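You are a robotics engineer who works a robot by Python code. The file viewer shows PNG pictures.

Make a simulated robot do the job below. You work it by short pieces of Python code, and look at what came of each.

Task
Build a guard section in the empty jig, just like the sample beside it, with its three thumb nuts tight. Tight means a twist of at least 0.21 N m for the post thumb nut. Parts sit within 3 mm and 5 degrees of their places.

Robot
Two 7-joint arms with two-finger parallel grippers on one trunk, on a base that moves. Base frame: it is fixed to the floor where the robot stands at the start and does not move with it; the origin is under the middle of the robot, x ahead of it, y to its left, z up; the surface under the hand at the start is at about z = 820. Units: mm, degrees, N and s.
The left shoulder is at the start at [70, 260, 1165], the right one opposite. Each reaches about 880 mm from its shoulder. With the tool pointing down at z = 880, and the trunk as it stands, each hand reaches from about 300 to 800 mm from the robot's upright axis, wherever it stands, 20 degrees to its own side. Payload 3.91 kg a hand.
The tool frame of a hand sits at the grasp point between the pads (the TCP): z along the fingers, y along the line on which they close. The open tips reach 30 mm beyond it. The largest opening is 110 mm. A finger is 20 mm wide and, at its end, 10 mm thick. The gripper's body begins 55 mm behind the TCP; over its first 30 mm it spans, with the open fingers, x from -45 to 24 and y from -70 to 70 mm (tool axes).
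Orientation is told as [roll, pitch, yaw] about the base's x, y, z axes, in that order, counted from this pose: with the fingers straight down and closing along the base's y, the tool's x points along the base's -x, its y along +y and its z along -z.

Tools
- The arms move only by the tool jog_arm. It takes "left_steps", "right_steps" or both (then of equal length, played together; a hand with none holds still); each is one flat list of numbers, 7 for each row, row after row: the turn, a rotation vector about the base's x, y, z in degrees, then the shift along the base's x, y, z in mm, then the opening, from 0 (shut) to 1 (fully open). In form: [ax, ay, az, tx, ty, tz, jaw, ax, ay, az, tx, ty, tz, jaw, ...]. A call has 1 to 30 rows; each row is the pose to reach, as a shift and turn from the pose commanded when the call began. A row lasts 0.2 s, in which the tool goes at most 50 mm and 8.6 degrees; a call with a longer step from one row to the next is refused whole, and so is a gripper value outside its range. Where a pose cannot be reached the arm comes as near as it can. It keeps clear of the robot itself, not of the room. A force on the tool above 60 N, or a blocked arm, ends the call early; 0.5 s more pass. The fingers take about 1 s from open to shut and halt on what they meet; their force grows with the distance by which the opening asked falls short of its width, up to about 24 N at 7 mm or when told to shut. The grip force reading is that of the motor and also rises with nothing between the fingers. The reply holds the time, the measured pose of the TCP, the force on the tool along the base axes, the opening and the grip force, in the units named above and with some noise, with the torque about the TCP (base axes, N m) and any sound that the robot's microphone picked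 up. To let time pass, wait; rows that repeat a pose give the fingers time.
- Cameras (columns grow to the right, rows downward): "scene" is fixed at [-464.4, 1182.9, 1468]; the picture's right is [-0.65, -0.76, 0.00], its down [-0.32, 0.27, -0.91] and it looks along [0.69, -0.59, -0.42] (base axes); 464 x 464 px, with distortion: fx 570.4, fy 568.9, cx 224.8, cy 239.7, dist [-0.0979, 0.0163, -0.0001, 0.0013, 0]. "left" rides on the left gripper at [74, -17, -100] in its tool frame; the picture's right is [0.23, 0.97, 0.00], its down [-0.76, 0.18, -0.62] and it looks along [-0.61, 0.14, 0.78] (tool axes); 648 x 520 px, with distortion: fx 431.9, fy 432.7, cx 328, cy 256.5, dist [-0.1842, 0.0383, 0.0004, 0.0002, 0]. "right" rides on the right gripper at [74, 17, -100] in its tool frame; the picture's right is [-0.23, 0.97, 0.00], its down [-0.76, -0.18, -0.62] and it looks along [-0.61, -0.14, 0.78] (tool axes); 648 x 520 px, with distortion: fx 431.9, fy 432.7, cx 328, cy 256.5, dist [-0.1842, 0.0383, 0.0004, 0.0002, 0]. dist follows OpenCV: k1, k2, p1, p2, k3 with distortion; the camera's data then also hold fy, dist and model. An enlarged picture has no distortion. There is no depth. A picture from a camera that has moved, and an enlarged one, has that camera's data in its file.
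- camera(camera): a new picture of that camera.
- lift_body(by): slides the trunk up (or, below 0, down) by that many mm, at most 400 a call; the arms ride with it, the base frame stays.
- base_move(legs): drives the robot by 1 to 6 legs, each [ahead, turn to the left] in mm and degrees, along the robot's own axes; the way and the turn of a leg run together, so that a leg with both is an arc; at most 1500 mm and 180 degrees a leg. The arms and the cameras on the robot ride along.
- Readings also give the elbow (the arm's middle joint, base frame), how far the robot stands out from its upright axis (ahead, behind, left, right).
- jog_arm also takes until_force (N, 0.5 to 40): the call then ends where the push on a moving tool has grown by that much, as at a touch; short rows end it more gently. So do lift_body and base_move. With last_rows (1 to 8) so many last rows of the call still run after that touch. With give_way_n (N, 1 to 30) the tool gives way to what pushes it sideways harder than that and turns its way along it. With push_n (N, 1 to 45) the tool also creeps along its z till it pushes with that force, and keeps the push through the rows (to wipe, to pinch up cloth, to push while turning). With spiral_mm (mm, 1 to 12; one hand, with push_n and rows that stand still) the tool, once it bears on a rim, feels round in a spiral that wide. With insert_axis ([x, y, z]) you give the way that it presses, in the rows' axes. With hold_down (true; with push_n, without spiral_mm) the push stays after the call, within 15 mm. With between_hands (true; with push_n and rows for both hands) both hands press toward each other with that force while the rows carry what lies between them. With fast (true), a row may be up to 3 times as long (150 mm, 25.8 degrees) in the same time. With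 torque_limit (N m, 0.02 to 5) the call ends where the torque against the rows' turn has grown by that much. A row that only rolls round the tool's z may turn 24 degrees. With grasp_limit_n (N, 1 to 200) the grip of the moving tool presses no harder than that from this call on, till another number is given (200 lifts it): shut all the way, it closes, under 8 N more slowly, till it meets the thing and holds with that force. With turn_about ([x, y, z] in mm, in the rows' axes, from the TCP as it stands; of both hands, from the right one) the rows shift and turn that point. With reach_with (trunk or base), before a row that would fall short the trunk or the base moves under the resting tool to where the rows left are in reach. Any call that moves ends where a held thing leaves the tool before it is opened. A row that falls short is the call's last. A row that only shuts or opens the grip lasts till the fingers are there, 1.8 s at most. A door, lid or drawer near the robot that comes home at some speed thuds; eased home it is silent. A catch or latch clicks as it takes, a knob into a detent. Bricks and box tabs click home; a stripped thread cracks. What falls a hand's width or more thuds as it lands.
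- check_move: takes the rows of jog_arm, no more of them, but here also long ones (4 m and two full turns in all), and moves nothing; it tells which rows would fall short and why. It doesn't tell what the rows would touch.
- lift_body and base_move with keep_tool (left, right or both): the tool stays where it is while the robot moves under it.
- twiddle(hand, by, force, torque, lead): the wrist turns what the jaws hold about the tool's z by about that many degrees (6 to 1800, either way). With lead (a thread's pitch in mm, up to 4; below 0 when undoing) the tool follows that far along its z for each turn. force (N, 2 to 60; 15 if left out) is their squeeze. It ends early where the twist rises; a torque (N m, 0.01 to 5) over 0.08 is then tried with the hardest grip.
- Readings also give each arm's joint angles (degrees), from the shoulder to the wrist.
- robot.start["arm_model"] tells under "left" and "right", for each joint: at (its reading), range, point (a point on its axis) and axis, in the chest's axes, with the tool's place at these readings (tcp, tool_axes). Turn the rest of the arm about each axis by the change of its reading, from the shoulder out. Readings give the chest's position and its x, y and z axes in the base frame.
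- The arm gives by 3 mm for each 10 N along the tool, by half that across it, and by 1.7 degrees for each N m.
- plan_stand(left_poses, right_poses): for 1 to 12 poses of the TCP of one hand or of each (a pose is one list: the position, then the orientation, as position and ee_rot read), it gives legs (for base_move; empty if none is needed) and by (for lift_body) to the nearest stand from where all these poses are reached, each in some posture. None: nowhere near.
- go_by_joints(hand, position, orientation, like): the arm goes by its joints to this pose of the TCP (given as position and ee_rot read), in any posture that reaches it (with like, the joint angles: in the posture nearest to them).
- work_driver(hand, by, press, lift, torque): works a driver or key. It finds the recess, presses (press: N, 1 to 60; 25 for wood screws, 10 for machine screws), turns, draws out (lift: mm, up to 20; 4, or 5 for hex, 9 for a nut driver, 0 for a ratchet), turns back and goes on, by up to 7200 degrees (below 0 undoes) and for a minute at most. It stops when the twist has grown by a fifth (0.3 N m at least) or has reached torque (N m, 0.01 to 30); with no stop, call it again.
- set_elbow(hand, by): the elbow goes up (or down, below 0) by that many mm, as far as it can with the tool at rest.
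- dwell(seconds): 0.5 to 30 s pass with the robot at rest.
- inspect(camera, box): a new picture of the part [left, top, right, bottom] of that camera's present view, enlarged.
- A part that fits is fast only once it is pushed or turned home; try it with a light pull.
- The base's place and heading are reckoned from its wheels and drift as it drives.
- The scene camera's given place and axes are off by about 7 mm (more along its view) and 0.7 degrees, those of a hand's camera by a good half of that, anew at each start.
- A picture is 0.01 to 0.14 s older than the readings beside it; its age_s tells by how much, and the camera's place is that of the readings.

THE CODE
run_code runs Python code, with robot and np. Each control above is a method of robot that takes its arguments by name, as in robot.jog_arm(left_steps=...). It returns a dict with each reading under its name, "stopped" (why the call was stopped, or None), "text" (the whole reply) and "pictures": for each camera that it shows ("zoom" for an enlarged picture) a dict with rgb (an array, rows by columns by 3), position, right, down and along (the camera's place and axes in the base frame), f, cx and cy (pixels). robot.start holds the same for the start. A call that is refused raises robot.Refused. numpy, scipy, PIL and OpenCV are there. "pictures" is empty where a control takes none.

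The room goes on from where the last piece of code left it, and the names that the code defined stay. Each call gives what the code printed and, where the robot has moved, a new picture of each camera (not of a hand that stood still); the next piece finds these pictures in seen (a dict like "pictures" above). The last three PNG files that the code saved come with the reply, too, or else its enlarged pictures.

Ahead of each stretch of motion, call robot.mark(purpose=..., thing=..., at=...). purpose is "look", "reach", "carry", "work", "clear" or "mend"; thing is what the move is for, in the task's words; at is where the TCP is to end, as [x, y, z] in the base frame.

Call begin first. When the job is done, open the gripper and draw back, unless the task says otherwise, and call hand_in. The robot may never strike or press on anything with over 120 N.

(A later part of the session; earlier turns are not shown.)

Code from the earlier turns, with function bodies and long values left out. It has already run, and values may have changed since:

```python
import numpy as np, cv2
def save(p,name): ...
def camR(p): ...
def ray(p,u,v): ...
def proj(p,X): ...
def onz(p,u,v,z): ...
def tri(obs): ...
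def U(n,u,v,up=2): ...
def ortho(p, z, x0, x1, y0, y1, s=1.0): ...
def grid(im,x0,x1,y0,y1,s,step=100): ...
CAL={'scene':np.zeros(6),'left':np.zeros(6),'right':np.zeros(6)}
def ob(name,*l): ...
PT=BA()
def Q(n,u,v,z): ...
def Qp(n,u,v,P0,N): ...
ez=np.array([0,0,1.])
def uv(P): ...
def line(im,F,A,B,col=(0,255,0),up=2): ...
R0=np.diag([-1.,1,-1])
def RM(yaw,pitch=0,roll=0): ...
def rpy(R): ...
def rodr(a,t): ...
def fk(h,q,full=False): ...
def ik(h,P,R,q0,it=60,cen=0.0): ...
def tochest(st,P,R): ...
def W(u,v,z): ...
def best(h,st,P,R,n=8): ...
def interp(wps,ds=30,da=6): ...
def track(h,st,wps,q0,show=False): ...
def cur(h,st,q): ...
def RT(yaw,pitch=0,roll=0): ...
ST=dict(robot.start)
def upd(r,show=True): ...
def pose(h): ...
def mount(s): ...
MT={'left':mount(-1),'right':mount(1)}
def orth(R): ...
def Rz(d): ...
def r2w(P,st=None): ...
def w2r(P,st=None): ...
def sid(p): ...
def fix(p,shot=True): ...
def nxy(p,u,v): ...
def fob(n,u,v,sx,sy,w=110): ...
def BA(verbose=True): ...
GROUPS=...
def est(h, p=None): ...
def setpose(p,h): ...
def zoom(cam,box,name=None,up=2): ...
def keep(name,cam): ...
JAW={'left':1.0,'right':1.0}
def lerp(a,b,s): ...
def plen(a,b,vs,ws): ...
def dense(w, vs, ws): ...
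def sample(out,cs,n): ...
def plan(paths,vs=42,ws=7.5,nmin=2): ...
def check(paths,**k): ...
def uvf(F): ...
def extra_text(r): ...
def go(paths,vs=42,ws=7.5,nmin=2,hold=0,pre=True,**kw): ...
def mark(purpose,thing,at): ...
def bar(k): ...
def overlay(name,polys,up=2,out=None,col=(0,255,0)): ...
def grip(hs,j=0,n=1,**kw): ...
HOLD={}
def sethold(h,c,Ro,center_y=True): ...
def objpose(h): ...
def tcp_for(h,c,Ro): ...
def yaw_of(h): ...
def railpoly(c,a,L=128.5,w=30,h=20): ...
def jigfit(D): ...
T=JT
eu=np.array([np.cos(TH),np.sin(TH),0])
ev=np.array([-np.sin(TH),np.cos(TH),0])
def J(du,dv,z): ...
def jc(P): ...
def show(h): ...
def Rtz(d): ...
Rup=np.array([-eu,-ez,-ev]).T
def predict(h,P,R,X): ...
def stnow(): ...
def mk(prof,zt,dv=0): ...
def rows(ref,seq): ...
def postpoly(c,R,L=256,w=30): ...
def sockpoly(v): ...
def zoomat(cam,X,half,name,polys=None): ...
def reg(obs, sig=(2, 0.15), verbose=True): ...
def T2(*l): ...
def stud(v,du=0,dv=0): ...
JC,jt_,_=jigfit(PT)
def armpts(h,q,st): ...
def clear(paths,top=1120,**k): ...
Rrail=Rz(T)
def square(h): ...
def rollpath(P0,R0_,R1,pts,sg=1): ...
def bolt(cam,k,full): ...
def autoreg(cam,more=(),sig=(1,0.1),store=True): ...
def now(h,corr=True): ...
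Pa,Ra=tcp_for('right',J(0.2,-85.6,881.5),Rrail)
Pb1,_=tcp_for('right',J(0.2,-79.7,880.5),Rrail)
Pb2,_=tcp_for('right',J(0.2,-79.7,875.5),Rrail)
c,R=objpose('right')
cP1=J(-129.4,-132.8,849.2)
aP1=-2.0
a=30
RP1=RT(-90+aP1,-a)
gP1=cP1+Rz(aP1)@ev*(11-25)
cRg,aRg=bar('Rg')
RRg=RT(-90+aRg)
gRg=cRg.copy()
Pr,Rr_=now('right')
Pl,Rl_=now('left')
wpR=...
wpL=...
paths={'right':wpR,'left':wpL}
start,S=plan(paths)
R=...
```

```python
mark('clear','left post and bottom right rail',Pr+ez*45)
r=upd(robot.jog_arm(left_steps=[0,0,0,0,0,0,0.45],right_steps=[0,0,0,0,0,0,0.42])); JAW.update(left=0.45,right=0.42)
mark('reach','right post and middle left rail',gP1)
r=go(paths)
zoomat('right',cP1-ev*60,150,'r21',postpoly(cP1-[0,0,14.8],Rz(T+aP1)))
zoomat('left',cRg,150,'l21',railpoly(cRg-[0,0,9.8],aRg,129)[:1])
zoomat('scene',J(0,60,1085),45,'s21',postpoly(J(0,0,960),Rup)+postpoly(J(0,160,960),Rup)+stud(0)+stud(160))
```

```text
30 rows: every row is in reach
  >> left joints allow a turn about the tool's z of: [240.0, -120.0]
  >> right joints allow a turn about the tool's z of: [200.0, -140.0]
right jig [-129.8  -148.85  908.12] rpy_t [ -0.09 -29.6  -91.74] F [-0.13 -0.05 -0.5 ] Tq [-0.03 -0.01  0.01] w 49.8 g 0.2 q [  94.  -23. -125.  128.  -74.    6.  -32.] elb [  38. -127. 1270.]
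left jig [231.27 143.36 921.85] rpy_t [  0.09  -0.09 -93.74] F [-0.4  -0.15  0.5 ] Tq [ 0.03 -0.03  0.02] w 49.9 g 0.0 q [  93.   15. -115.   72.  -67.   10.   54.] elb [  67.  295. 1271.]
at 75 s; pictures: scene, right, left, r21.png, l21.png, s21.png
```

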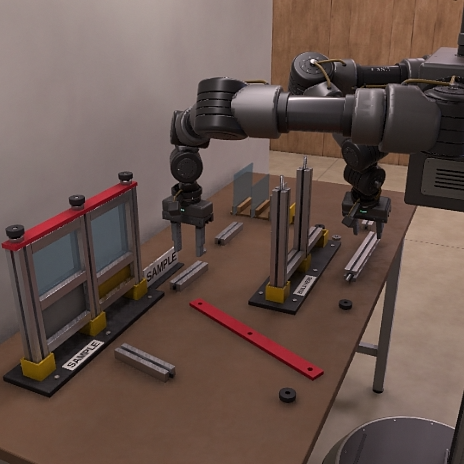

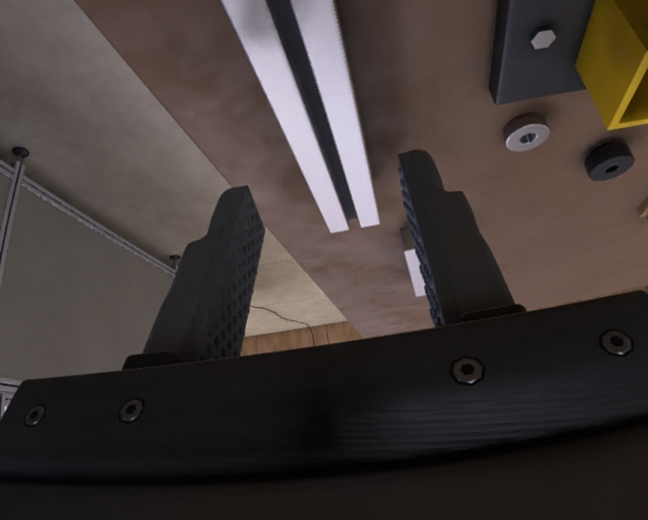

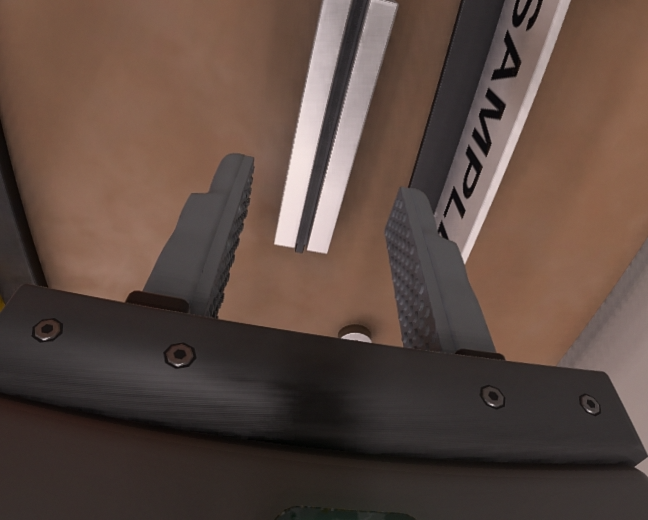

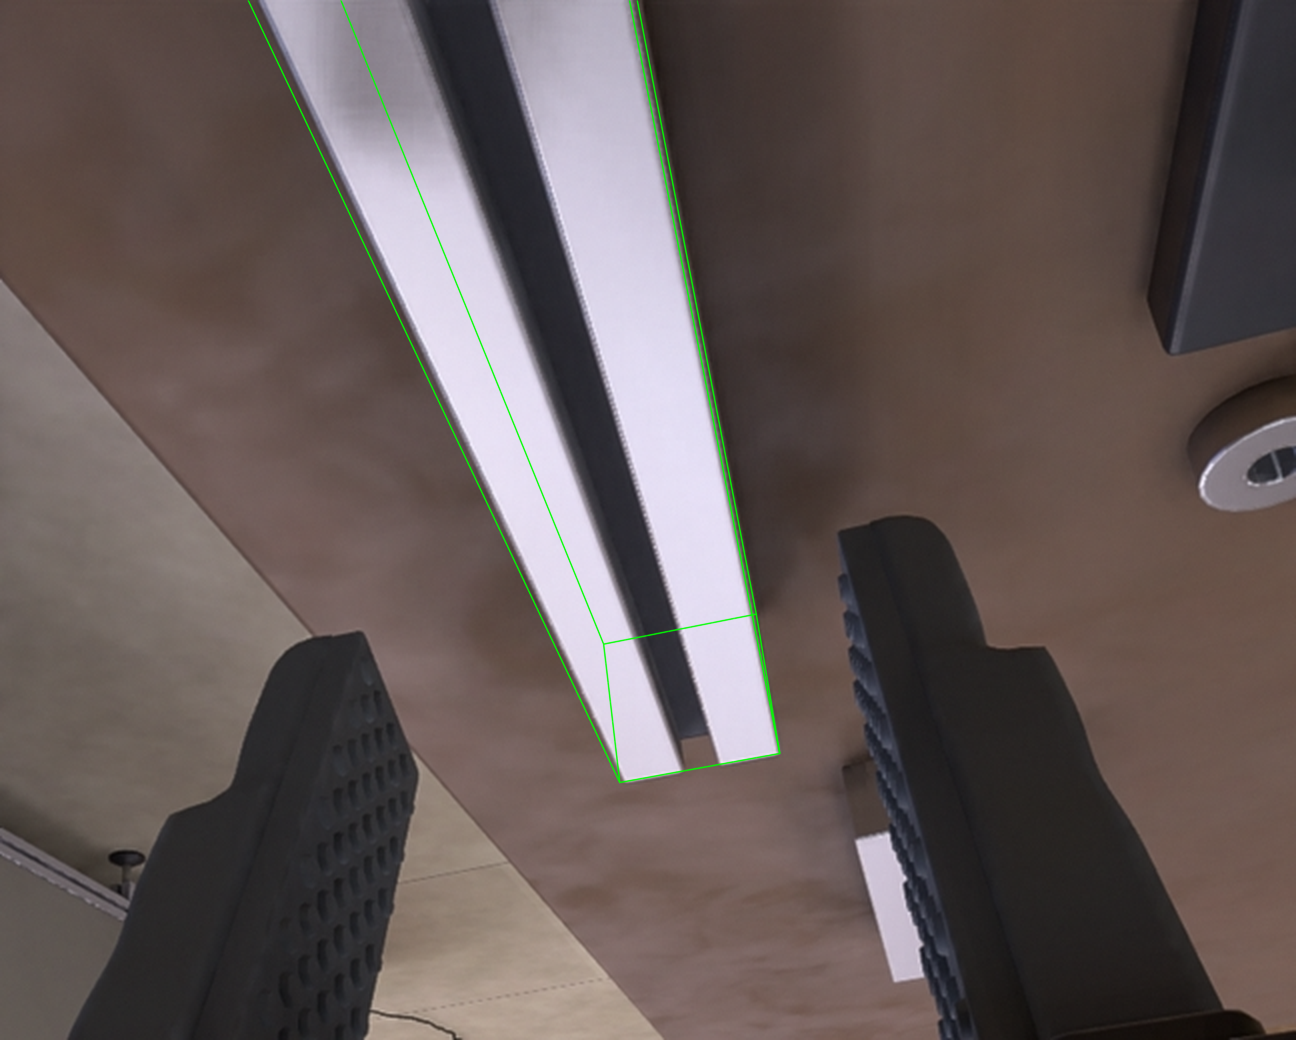

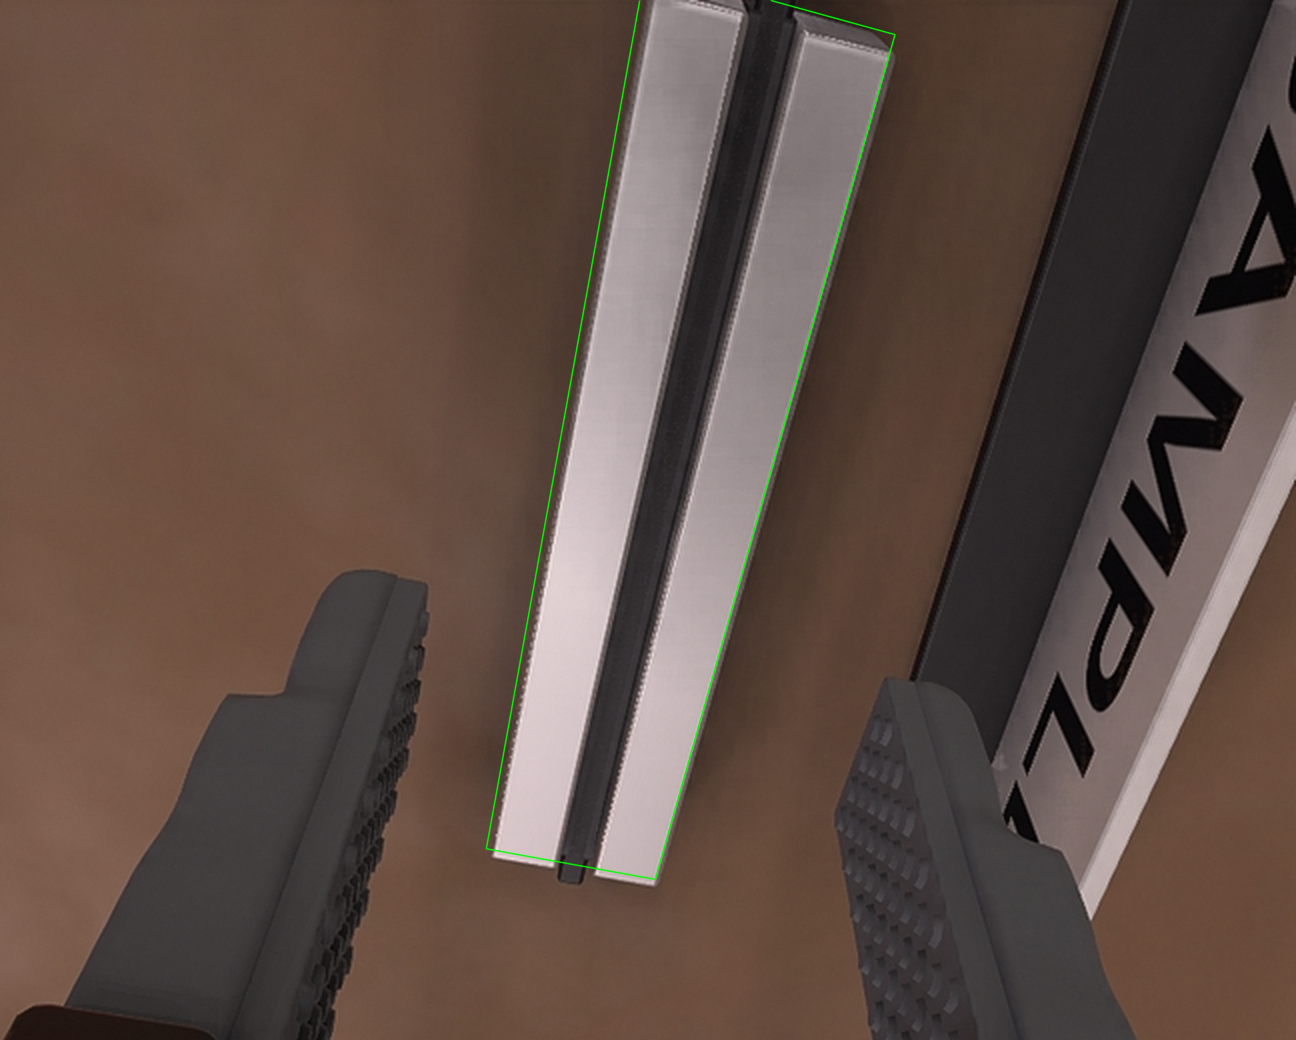

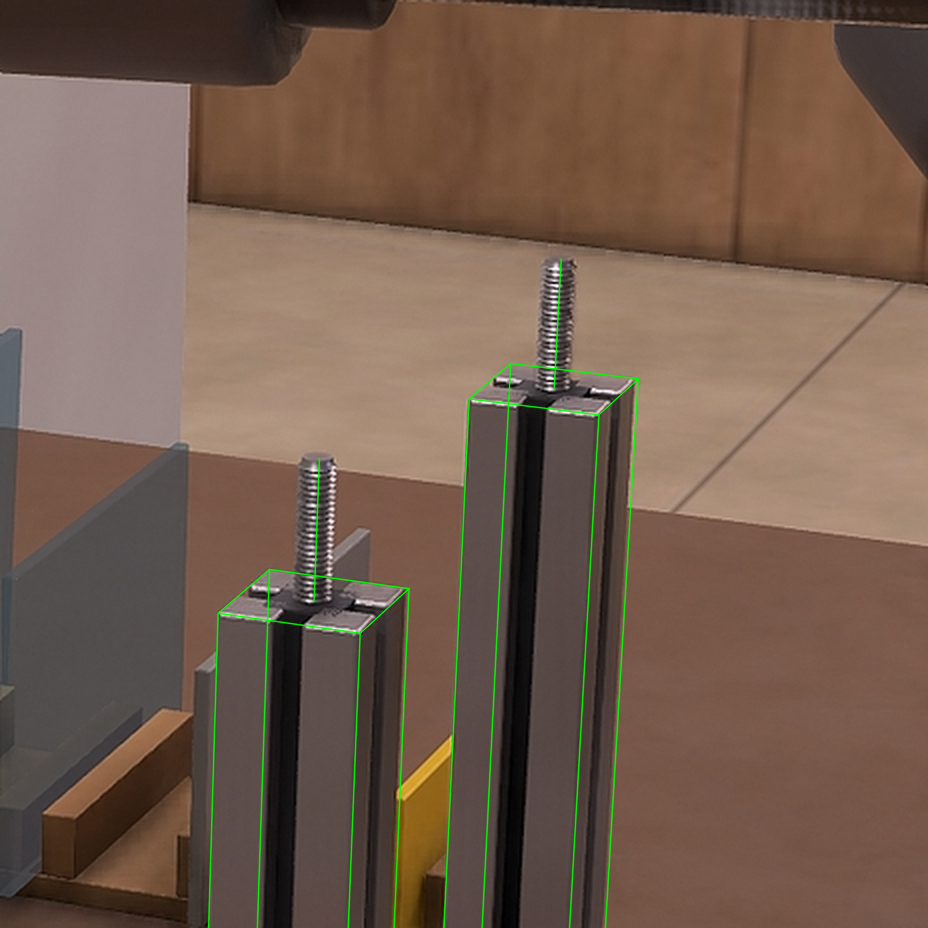

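```python
zoom('right',[490,10,648,200],'r21b')
c1=[Q('l21',*x,839.2) for x in [(493,856),(655,884),(890,52)]]; cRg=(c1[0]+c1[2])/2; print(jc(cRg)); gRg=cRg.copy(); gRg[2]=852.3
ob('Rg_rn',('l21',493,856)); ob('Rg_rf',('l21',655,884)); ob('Rg_lf',('l21',889,53))
mark('reach','right post and middle left rail',gP1)
r=go({'right':[(gP1,RP1,0.42)],'left':[(gRg,RRg,0.42)]},vs=22)
r=grip(['left','right'])
sethold('right',cP1-[0,0,14.8],Rz(T+yaw_of('right'))); sethold('left',cRg-[0,0,9.8],Rz(T+yaw_of('left'))); square('left'); square('right')
keep('L22','left'); keep('R22','right')
Pl,Rl_=now('left'); Pr,Rr_=now('right')
mark('carry','right post and middle left rail',Pr+ez*30)
r=go({'left':[(Pl+ez*30,None)],'right':[(Pr+ez*30,None)]},vs=8)
```

```text
[232.09 142.43 839.2 ]
6 rows: every row is in reach
  >> left joints allow a turn about the tool's z of: [240.0, -130.0]
  >> right joints allow a turn about the tool's z of: [210.0, -130.0]
right jig [-129.53 -146.84  854.26] rpy_t [  0.06 -30.24 -92.11] F [-0.14  0.17 -0.4 ] Tq [-0.01  0.    0.  ] w 46.4 g 0.1 q [  86.  -24. -133.  120.  -73.    1.  -36.] elb [  29. -118. 1223.]
left jig [230.47 142.92 851.85] rpy_t [ -0.01  -0.05 -93.81] F [-0.59  0.16  0.  ] Tq [-0.02 -0.02  0.01] w 46.7 g 0.1 q [  86.   12. -119.   65.  -61.    8.   52.] elb [  67.  280. 1226.]
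  >> left joints allow a turn about the tool's z of: [240.0, -130.0]
  >> right joints allow a turn about the tool's z of: [210.0, -130.0]
left jig [230.74 143.34 851.66] rpy_t [ -0.    -0.06 -93.8 ] F [ 0.19 -0.31  1.5 ] Tq [ 0.05 -0.03 -0.06] w 29.4 g 24.2 q [  86.   12. -119.   65.  -61.    8.   52.] elb [  69.  279. 1224.]
right jig [-129.94 -146.98  854.28] rpy_t [  0.06 -30.22 -92.11] F [ 1.08 -0.28  0.9 ] Tq [ 0.17 -0.04 -0.04] w 29.7 g 25.0 q [  86.  -24. -133.  120.  -73.    1.  -36.] elb [  32. -122. 1216.]
right object in tool [22.27  0.   10.04]
left object in tool [-0.8   0.   22.26]
6 rows: every row is in reach
  >> left joints allow a turn about the tool's z of: [240.0, -130.0]
  >> right joints allow a turn about the tool's z of: [200.0, -130.0]
left jig [231.51 143.9  881.91] rpy_t [ -0.05  -0.07 -93.77] F [ 0.54 -0.25 -1.  ] Tq [-0.   -0.03 -0.01] w 29.4 g 23.9 q [  89.   14. -117.   68.  -64.    9.   53.] elb [  69.  286. 1244.]
right jig [-129.68 -147.16  882.98] rpy_t [  0.04 -30.3  -92.07] F [ 0.97  0.43 -1.8 ] Tq [-0.01 -0.    0.04] w 29.7 g 24.1 q [  90.  -24. -129.  124.  -74.    4.  -33.] elb [  34. -122. 1247.]
at 80 s; pictures: scene, right, left, r21b.png
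```

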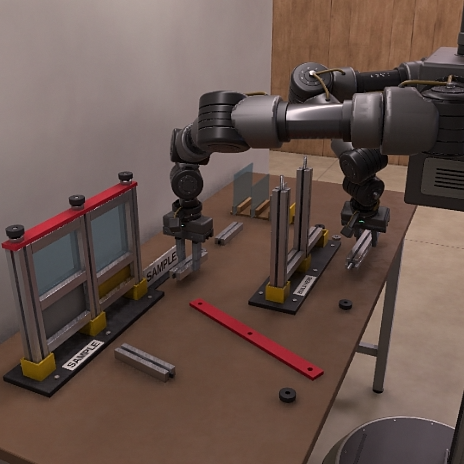

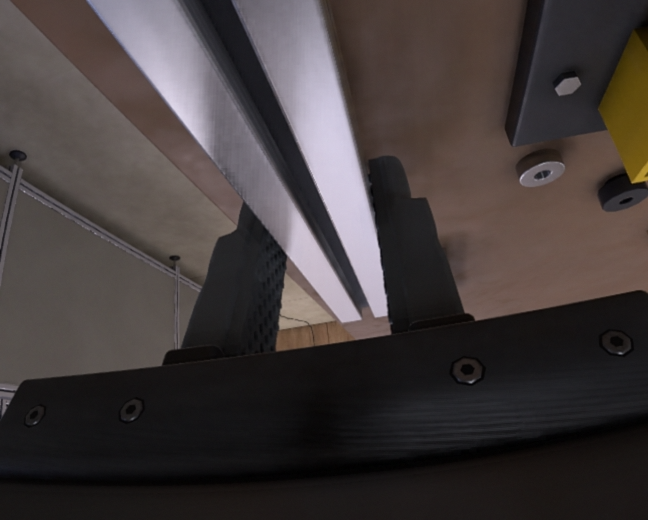

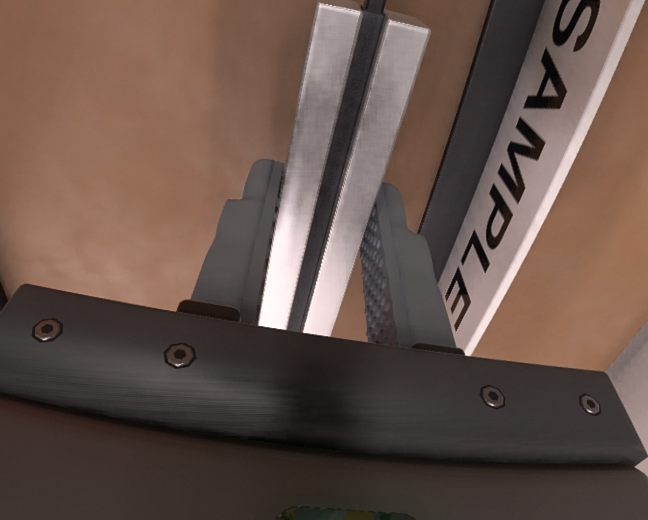

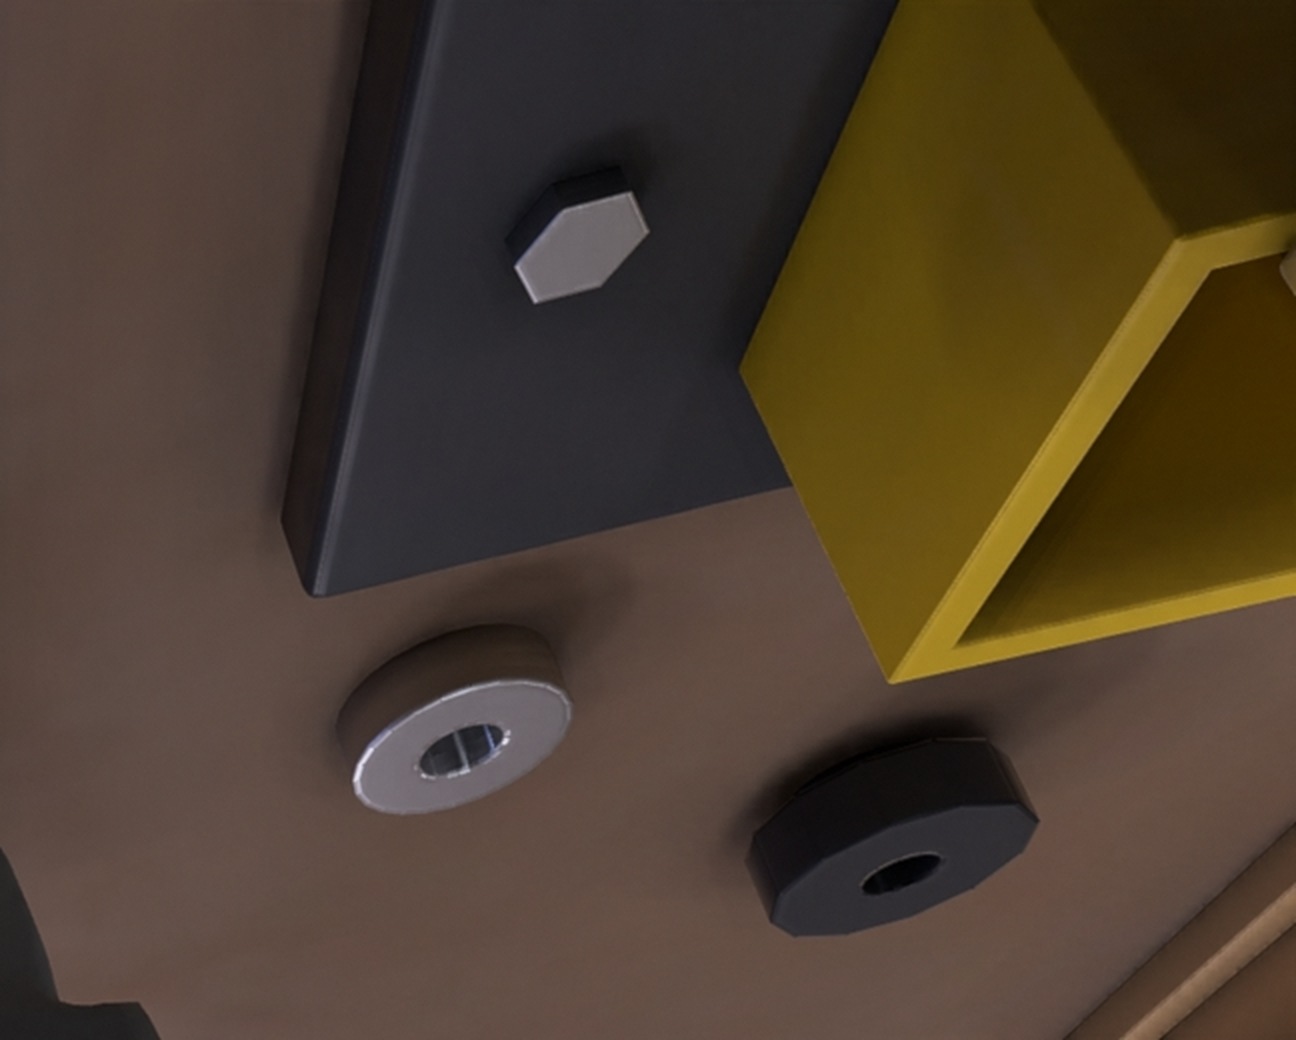

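```python
ob('bRn',('r21b',582,247)); ob('wB',('r21b',462,749)); ob('nB',('r21b',901,874)); ob('SR_nl',('r21b',1176,238)); ob('SR_nr',('r21b',891,683))
RupR=np.array([eu,ez,-ev]).T; print(np.linalg.det(RupR))
PR,RR=tcp_for('right',J(0.7,-160.5,897+128),RupR); print(jc(PR),rpy(Rz(-T)@RR))
P0,R0_=now('right')
wpR=[(J(-125,-160,925),RT(-91.5,-18),0,40),(J(-105,-180,985),RT(-91,15),0,50),(J(-50,-185,1025),RT(-90,45),0,40),(PR+ez*18,RR,0,15),(PR,RR,0)]
paths={'right':wpR}; ok=check(paths); clear(paths)
start,S=plan(paths)
for (P,R,j) in S['right'][::2]:
    c=P+R@HOLD['right'][0]; a=R@HOLD['right'][1][:,1]; print(jc(P).round(),'foot',jc(c-128*a).round(),'stud',jc(c+158*a).round())
```

```text
1.0
[   0.7  -180.38 1010.81] [ -0.    59.78 -90.  ]
15 rows: right hand would fall short: row 4, 5, 6, 7, 8, 9, 10, 11, 12, 13, 14, 15 (row 4: joint 4 at its end (1 is at the shoulder); short by 6.0 mm and 3.0 degrees; another posture of the arm reaches the last pose; with reach_with the robot looks for a place from which the rows are in reach)
  right clearance (58, 'fore', 'row', 0, 'post', 0) ik err 34.3 q end [  92.   58. -125.  131.   -9.    7. -118.] J5 [  -8. -409. 1149.]
[-129. -150.  891.] foot [-133. -263.  867.] stud [-123.   23.  879.]
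[-123. -161.  928.] foot [-126. -266.  880.] stud [-119.   10.  953.]
[-115. -170.  955.] foot [-117. -260.  883.] stud [-111.  -10. 1021.]
[-105. -178.  981.] foot [-106. -248.  888.] stud [-102.  -39. 1084.]
[ -83. -182. 1001.] foot [ -84. -227.  895.] stud [ -82.  -72. 1135.]
[ -56. -184. 1019.] foot [ -56. -202.  905.] stud [ -56. -110. 1176.]
[ -14. -182. 1028.] foot [ -14. -171.  913.] stud [ -14. -149. 1198.]
[   1. -180. 1011.] foot [   1. -160.  897.] stud [   1. -161. 1183.]
at 80 s; pictures: scene
```

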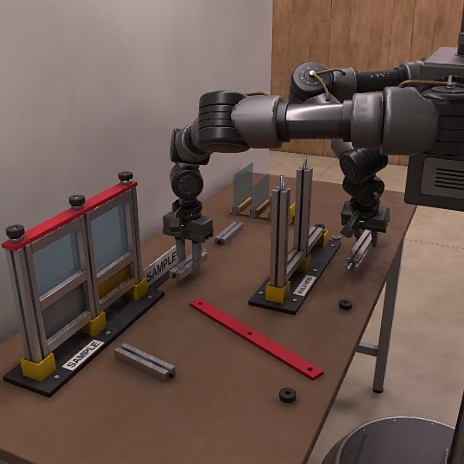

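```python
wpR=[(J(-115,-200,915),RT(-91.5,-28),0,40),(J(-35,-240,945),RT(-91,-12),0,50),(J(15,-228,995),RT(-90,18),0,40),(J(8,-198,1028),RT(-90,47),0,30),(PR+ez*15,RR,0,12),(PR,RR,0)]
paths={'right':wpR}; ok=check(paths); clear(paths)
start,S=plan(paths)
for (P,R,j) in S['right'][::2]:
    c=P+R@HOLD['right'][0]; a=R@HOLD['right'][1][:,1]; print(jc(P).round(),'foot',jc(c-128*a).round(),'top',jc(c+128*a).round(),'stud',jc(c+158*a).round())
```

```text
16 rows: every row is in reach
  right clearance (56, 'fore', 'row', 0, 'post', 0) ik err 0.0 q end [  76.   61. -102.  131.  -22.    7. -119.] J5 [  -8. -409. 1149.]
[-126. -159.  890.] foot [-130. -272.  869.] top [-122.  -17.  871.] stud [-121.   13.  872.]
[ -93. -210.  923.] foot [ -96. -321.  890.] top [-90. -66. 919.] stud [-89. -36. 923.]
[ -35. -236.  949.] foot [ -36. -335.  890.] top [-33. -96. 980.] stud [-32. -68. 991.]
[  -7. -233.  973.] foot [  -8. -315.  891.] top [  -6. -105. 1038.] stud [  -6.  -81. 1055.]
[  12. -226.  996.] foot [  12. -285.  896.] top [  12. -118. 1090.] stud [  12.  -99. 1113.]
[  11. -212. 1013.] foot [  11. -245.  902.] top [  11. -131. 1131.] stud [  11. -118. 1158.]
[   7. -197. 1027.] foot [   7. -201.  911.] top [   7. -148. 1162.] stud [   7. -141. 1191.]
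[   1. -181. 1021.] foot [   1. -161.  907.] top [   1. -160. 1163.] stud [   1. -160. 1193.]
at 80 s; pictures: scene
```

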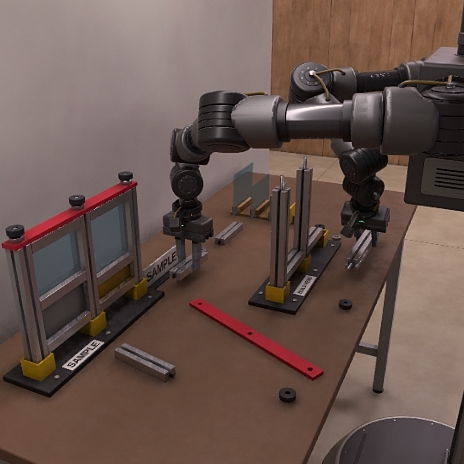

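```python
mark('carry','right post',PR)
r=go(paths,pre=False,ws=6.5)
autoreg('right')
c,R=objpose('right'); print('foot',jc(c-R[:,1]*128),'axis',np.degrees(uv(R[:,1]))[:2])
zoomat('right',J(0,-175,885),55,'r23',postpoly(c,R)+sockpoly(-160))
zoomat('scene',J(0,-160,885),22,'s23',postpoly(c,R)+sockpoly(-160))
```

```text
>> right joints allow a turn about the tool's z of: [290.0, -50.0]
right jig [  -0.53 -182.   1010.55] rpy_t [ -0.64  59.73 -90.38] F [-0.12 -0.5  -3.1 ] Tq [-0.07 -0.   -0.02] w 29.7 g 24.1 q [  82.   60. -110.  131.  -18.    8. -119.] elb [ -95. -613. 1229.]
  bolt bRn 63 [ 0.09 -1.19]
  bolt bMf 61 [ 0.69 -0.57]
reg right shift uvz [-0.25  1.2  -0.91] rot [ 0.01 -0.03 -0.04] rms 0.12
foot [  -1.6  -160.94  895.85] axis [0.34 0.02]
at 84 s; pictures: scene, right, r23.png, s23.png
```

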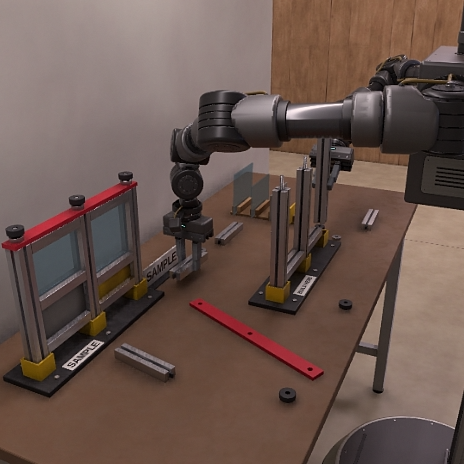

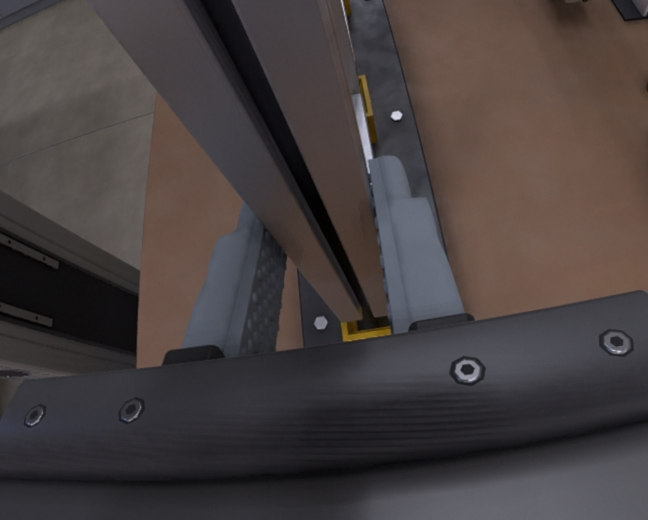

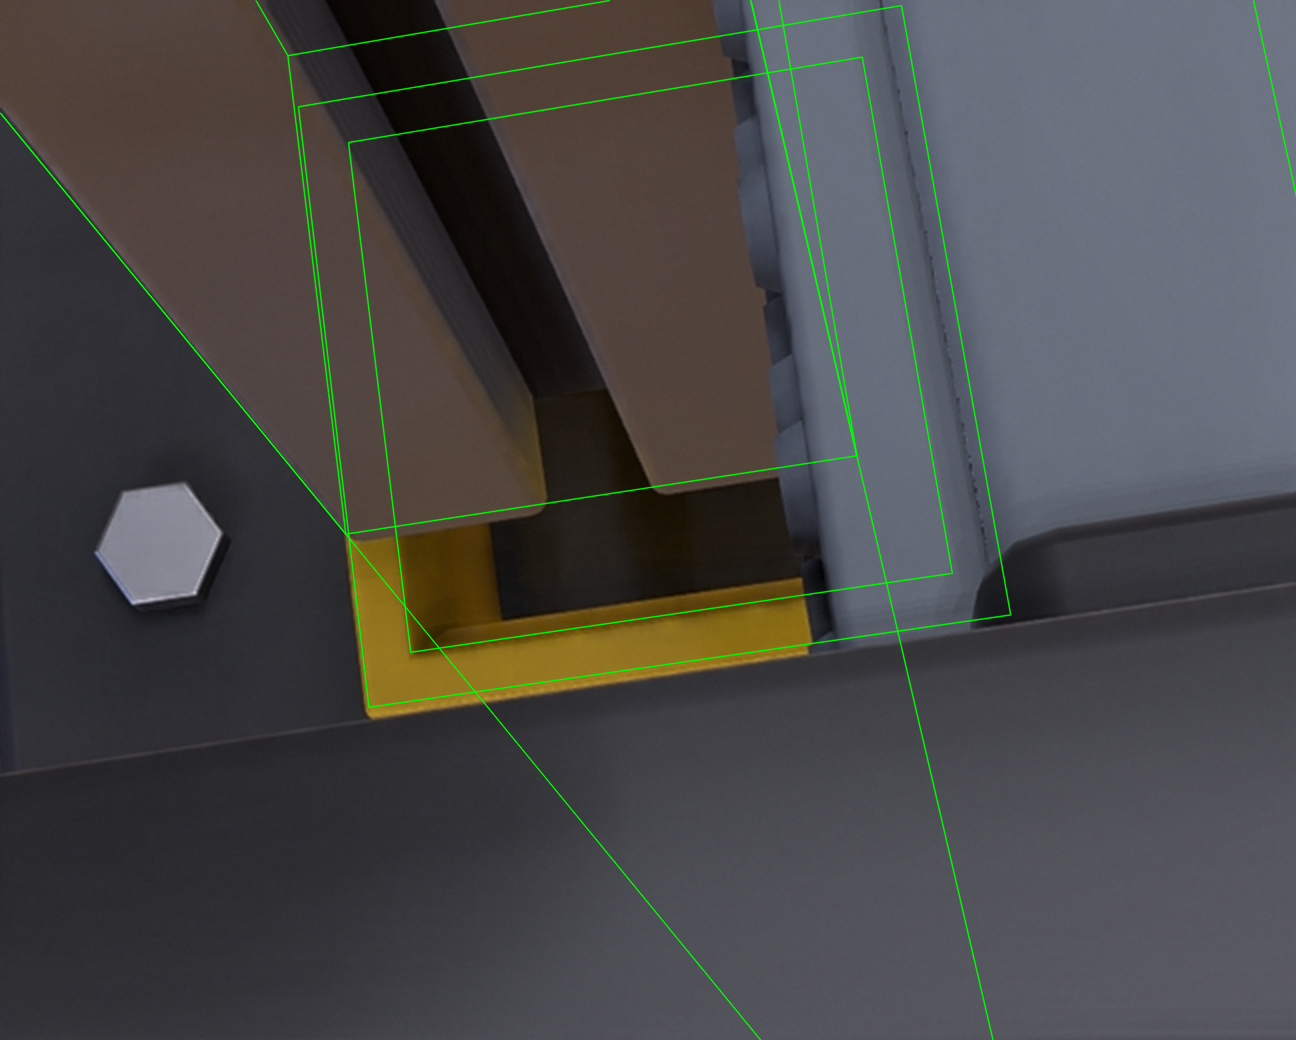

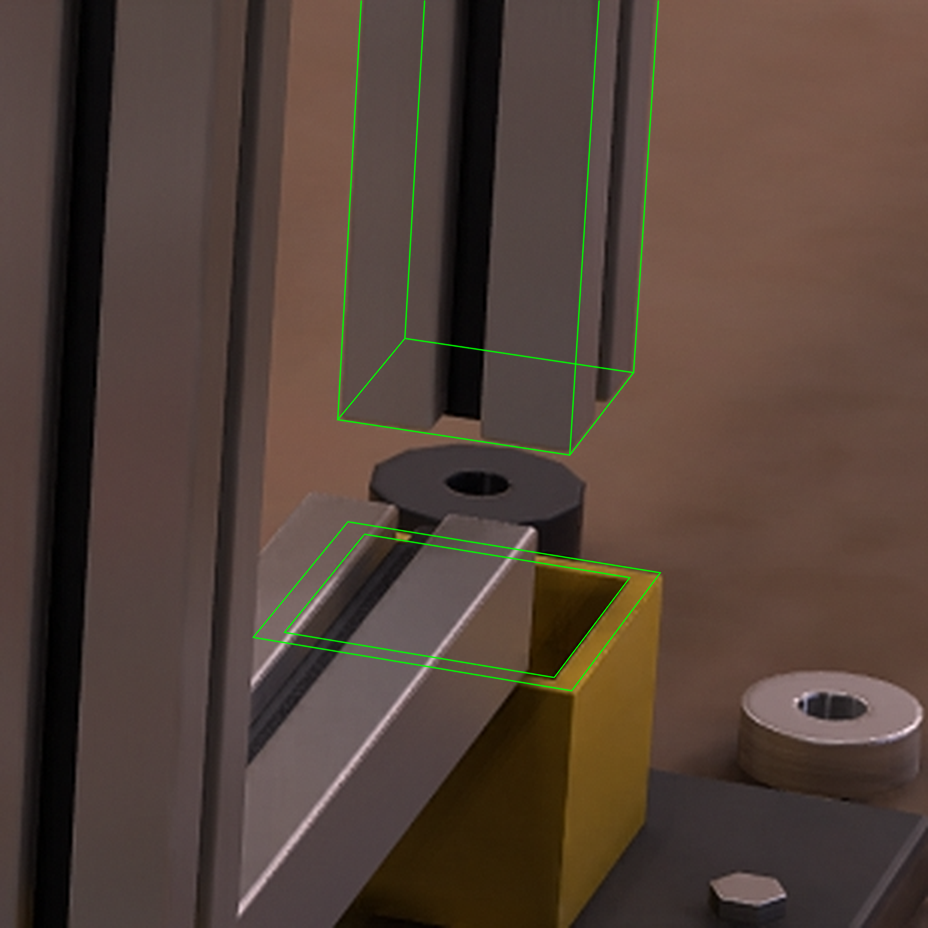

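```python
Pa,Ra=tcp_for('right',J(0.6,-160.3,892+128),RupR); Pb_,_=tcp_for('right',J(0.6,-160.3,868+128),RupR); Pc,_=tcp_for('right',J(0.1,-160.0,829.5+128),RupR)
mark('work','right post',Pc)
r=go({'right':[(Pa,Ra,0,1.5),(Pb_,Ra,0,2),(Pc,Ra,0)]},vs=4.5,until_force=7)
c,R=objpose('right'); print('foot',jc(c-R[:,1]*128),'axis',np.degrees(uv(R[:,1]))[:2])
zoomat('scene',J(0,-130,885),28,'s24',postpoly(J(0,-160,960),RupR)+railpoly(J(0,-80,877),0,129)[:1])
```

```text
18 rows: every row is in reach
  >> right joints allow a turn about the tool's z of: [300.0, -40.0]
right jig [   0.45 -178.42  946.58] rpy_t [  0.03  59.93 -89.74] F [-0.84 -1.59  0.9 ] Tq [-0.05  0.13  0.06] w 29.7 g 24.0 q [  74.   57. -114.  124.  -12.    8. -127.] elb [ -85. -599. 1194.]
foot [   0.39 -158.22  832.82] axis [-0.01 -0.16]
at 88 s; pictures: scene, right, s24.png
```

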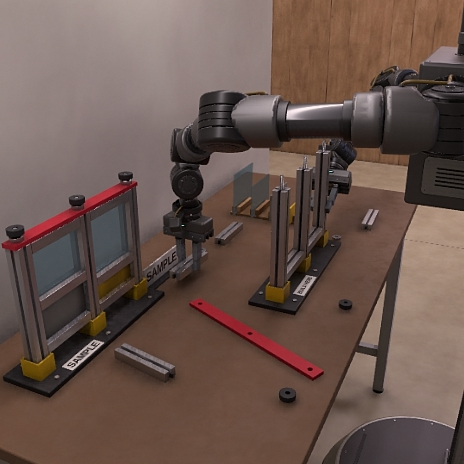

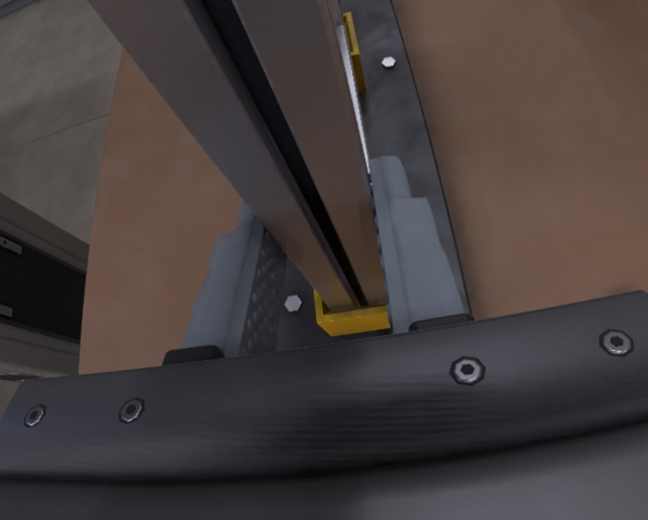

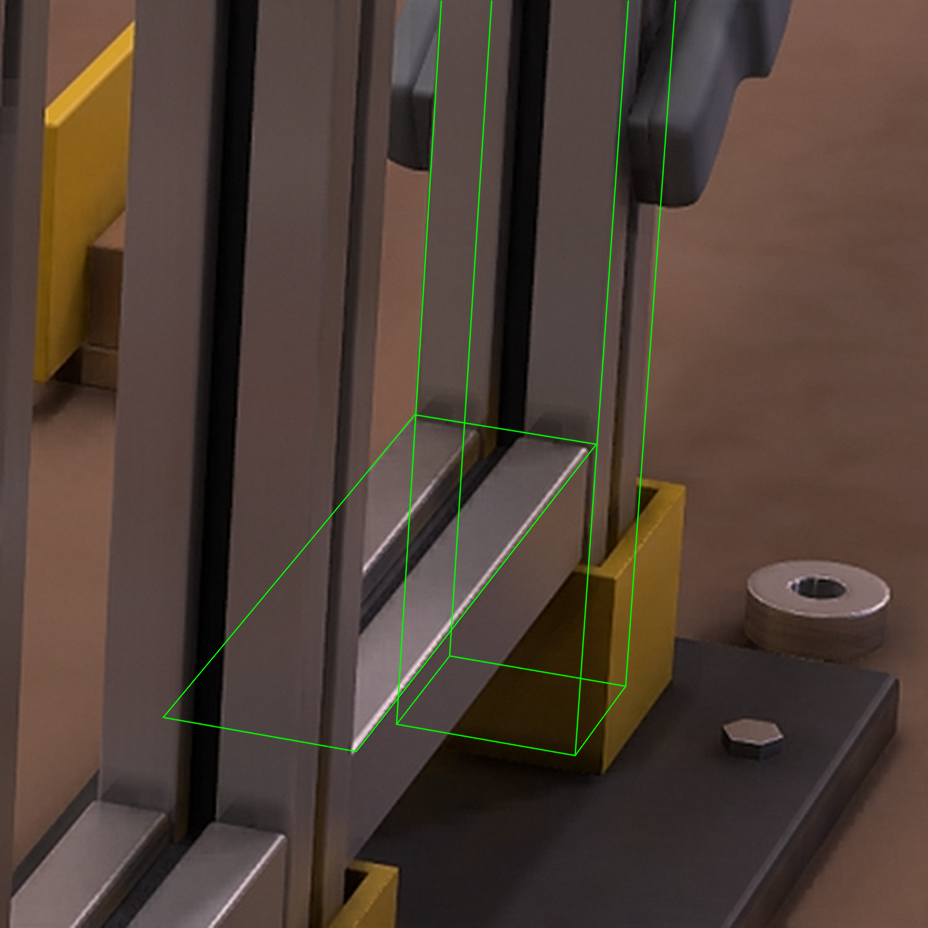

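```python
POSTS=[-160,0,160]
ob('yel_tl',('l15b',321,601)); ob('yel_tr',('l15b',302,709)); ob('grey_tl',('l15b',664,846)); ob('wC',('l15b',524,196)); ob('P2fn',('l15b',389,51)); ob('P2ff',('l15b',671,103))
ob('gs_tl',('e',275,295),('q',519,399),('r1a',54,772)); ob('gs_tr',('e',432,176),('q',662,287),('r1b',486,738)); ob('gt_tl',('e',115,184),('q',374,295),('r1a',106,989),('r1b',824,826)); ob('gt_tr',('e',283,72),('q',526,192))
PT['gt_tr']=J(303,-413,958)
GROUPS+= [['gs_tl','gs_tr'],['gt_tl','gt_tr']]
BA(); JC,jt_,_=jigfit(PT); print('jig',uv(JC),jt_-T)
for k in ['yel_tl','yel_tr','grey_tl','grey_tr','gs_tl','gs_tr','gt_tl','gt_tr','wA','wB','wC','nB']: print(k,jc(PT[k]))
def boxp(c,A,h):
    cs=[c+A.T@(np.array([i,j,k])*h) for i in(-1,1) for j in(-1,1) for k in(-1,1)]
    return [[cs[a],cs[b]] for a in range(8) for b in range(a+1,8) if bin(a^b).count('1')==1]
def handpoly(h,P,R):
    t,M=MT[h]; t=t+CAL[h][:3]@M*0
    o=boxp(P+R@(t-M[2]*14),M@R.T,np.array([15,15,12]))
    o+=boxp(P+R@[0,0,-68],R.T,np.array([24,56,13]))+boxp(P+R@[-10.5,0,-95],R.T,np.array([34.5,56,14]))
    for z in (-112,-140): o.append([P+R@[38*np.cos(a),38*np.sin(a),z] for a in np.linspace(0,2*np.pi,25)])
    return o
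overlay('m',handpoly('left',np.array([558.9,296.6,1091.8]),R0),out='m2')
P,R=now('left'); zoomat('scene',P+ez*90,45,'s24b',handpoly('left',P,R))
```

```text
scene [ 4.5  -6.6  10.6   0.67  0.16  0.42] +- [1.89 0.9  1.18 0.03 0.07 0.04]
left [ 3.01  0.43 -4.13  0.23 -0.52  0.3 ] +- [0.2  0.33 0.4  0.06 0.06 0.05]
right [ 0.88 -0.4   1.88  0.11 -0.19 -0.38] +- [0.2  0.33 0.38 0.06 0.06 0.06]
off {0: array([0., 0., 0.]), 1: array([-0.98,  1.14,  0.14]), 2: array([-0.26,  1.53,  0.15]), 3: array([-2.23,  0.82,  0.02])} fing [-0.16  1.06 -0.14] cost 140.7 n 236 rms 0.22 fing rms 0.23
  res Rh_lf j [-0.13 -0.94]
  res SR_nl f [0.32 1.04]
  res gs_tl e [-0.85  0.31]
  res gs_tl q [-0.84 -1.16]
  res gs_tl r1a [-0.31 -0.87]
jig [436.7   36.41 866.86] -0.02730220952904361
yel_tl [ 120.21 -269.46  877.2 ]
yel_tr [ 120.07 -410.62  877.27]
grey_tl [ 180.31 -269.47  907.01]
grey_tr [ 180.13 -411.04  906.92]
gs_tl [ 241.75 -270.33  926.64]
gs_tr [ 240.33 -411.    926.61]
gt_tl [ 296.7  -269.72  957.11]
gt_tr [ 295.88 -410.47  957.11]
wA [274.5   -6.29 827.63]
wB [ -31.5  -236.88  827.7 ]
wC [ 137.82 -198.42  827.54]
nB [  29.55 -278.66  833.67]
at 88 s; pictures: m2.png, s24b.png
```

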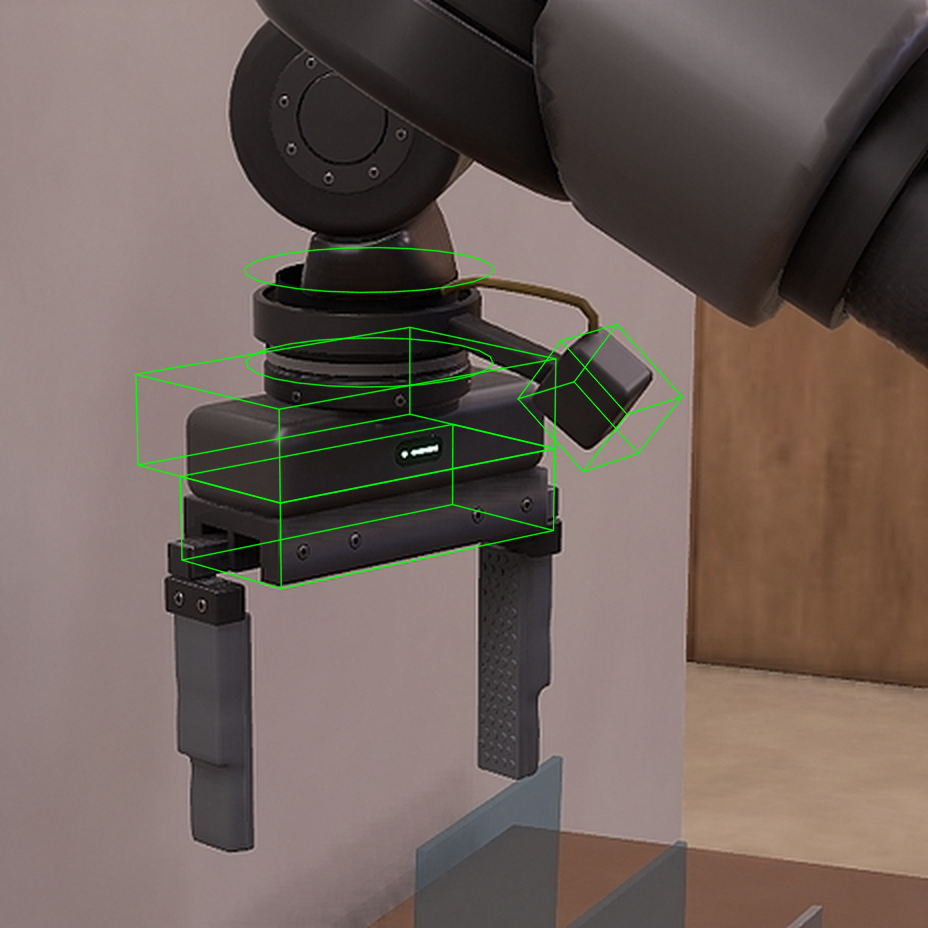

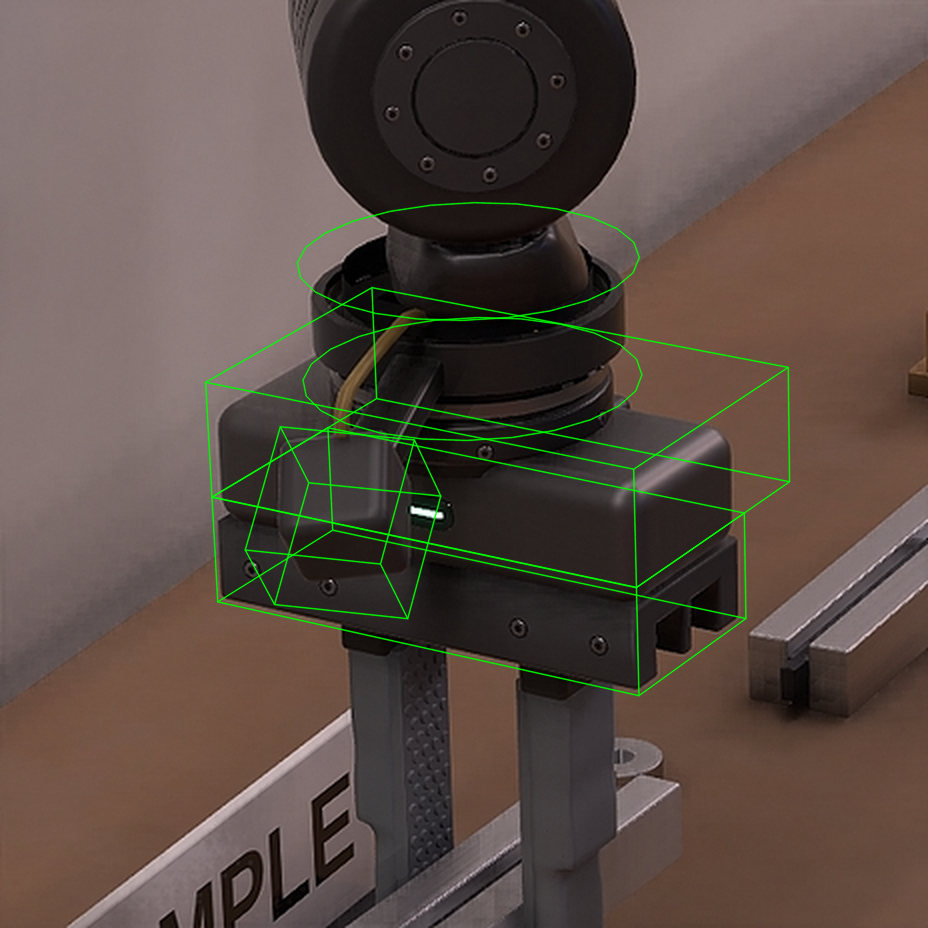

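```python
Pr,Rr_=now('right')
gY=J(120.2,-340+25,877.2+17); RY=RT(-90)
wpR=[(Pr-ev*70+ez*18,Rr_,0.45,30),(J(70,-310,985),RT(-90,25),0.35,50),(gY+ez*50,RY,0.27)]
paths={'right':wpR}
ok=check({'right':wpR+[(gY,RY)]}); clear(paths)
st=stnow()
for n,P,R in [('yel hi',J(0,-55,1170),RT(-90)),('yel lo',J(0,-55,1008),RT(-90)),('grey hi',J(0,105,1200),RT(-90)),('grey lo',J(0,105,1008),RT(-90)),('gs hi',J(0,80,1220),RT(-90)),('gt',J(300,-340,975),RT(-90)),('gt up',J(300,-340,1030),RT(-90))]:
    e,q,o=track('right',st,[now('right'),(J(120,-315,1000),RT(-90)),(J(100,-200,1200),RT(-90)),(P,R)],ST['right_joint angles']); print(n,o[-1])
if ok:
    mark('clear','right post',Pr-ev*70+ez*18); grip('right',0.45)
    mark('reach','yellow panel',gY); r=go(paths,pre=False)
def panelpoly(c,R,H,L=141,t=4): return boxp(c,R.T,np.array([t/2,L/2,H/2]))
zoomat('right',J(120,-350,877),170,'r25',panelpoly(J(120.2,-340,852.2),Rz(T),50)+panelpoly(J(180.2,-340.2,867),Rz(T),80))
zoomat('scene',J(0,-80,1090),40,'s25',postpoly(J(0,0,960),Rup)+postpoly(J(0,-160,960),Rup)+stud(0)+stud(-160))
```

```text
13 rows: every row is in reach
  right clearance (93, 'ring', 'row', 0, 'post', -160) ik err 0.0 q end [  97.   38. -114.  107.  -70.   -1. -112.] J5 [ 121. -315. 1212.]
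yel hi (np.float64(0.0), array([ 129.,    4., -101.,  119.,  -62.,   30.,  -62.]))
yel lo (np.float64(0.0), array([ 109.,   -1., -112.,  120.,  -62.,    6.,  -61.]))
grey hi (np.float64(0.0), array([ 134.,  -19., -101.,   88.,  -63.,   42.,  -66.]))
grey lo (np.float64(0.0), array([ 105.,  -23., -106.,   90.,  -68.,   14.,  -66.]))
gs hi (np.float64(0.0), array([ 136.,  -15., -100.,   92.,  -63.,   43.,  -66.]))
gt (np.float64(0.0), array([  99.,   16., -131.,   51.,  -63.,   31., -141.]))
gt up (np.float64(0.0), array([ 105.,   16., -134.,   54.,  -66.,   35., -140.]))
  >> right joints allow a turn about the tool's z of: [300.0, -40.0]
right jig [   0.41 -177.25  946.46] rpy_t [ -0.09  59.9  -89.9 ] F [ 0.07  0.63 -0.8 ] Tq [0.   0.01 0.01] w 50.0 g 0.0 q [  74.   57. -113.  124.  -12.    8. -127.] elb [ -85. -598. 1194.]
  >> right joints allow a turn about the tool's z of: [280.0, -60.0]
right jig [ 120.88 -317.12  941.7 ] rpy_t [  0.23  -0.08 -90.07] F [-0.22 -0.23  0.1 ] Tq [ 0.   -0.01  0.  ] w 29.8 g 0.1 q [ 100.   37. -121.  108.  -64.    0. -111.] elb [  13. -499. 1310.]
at 92 s; pictures: scene, right, r25.png, s25.png
```

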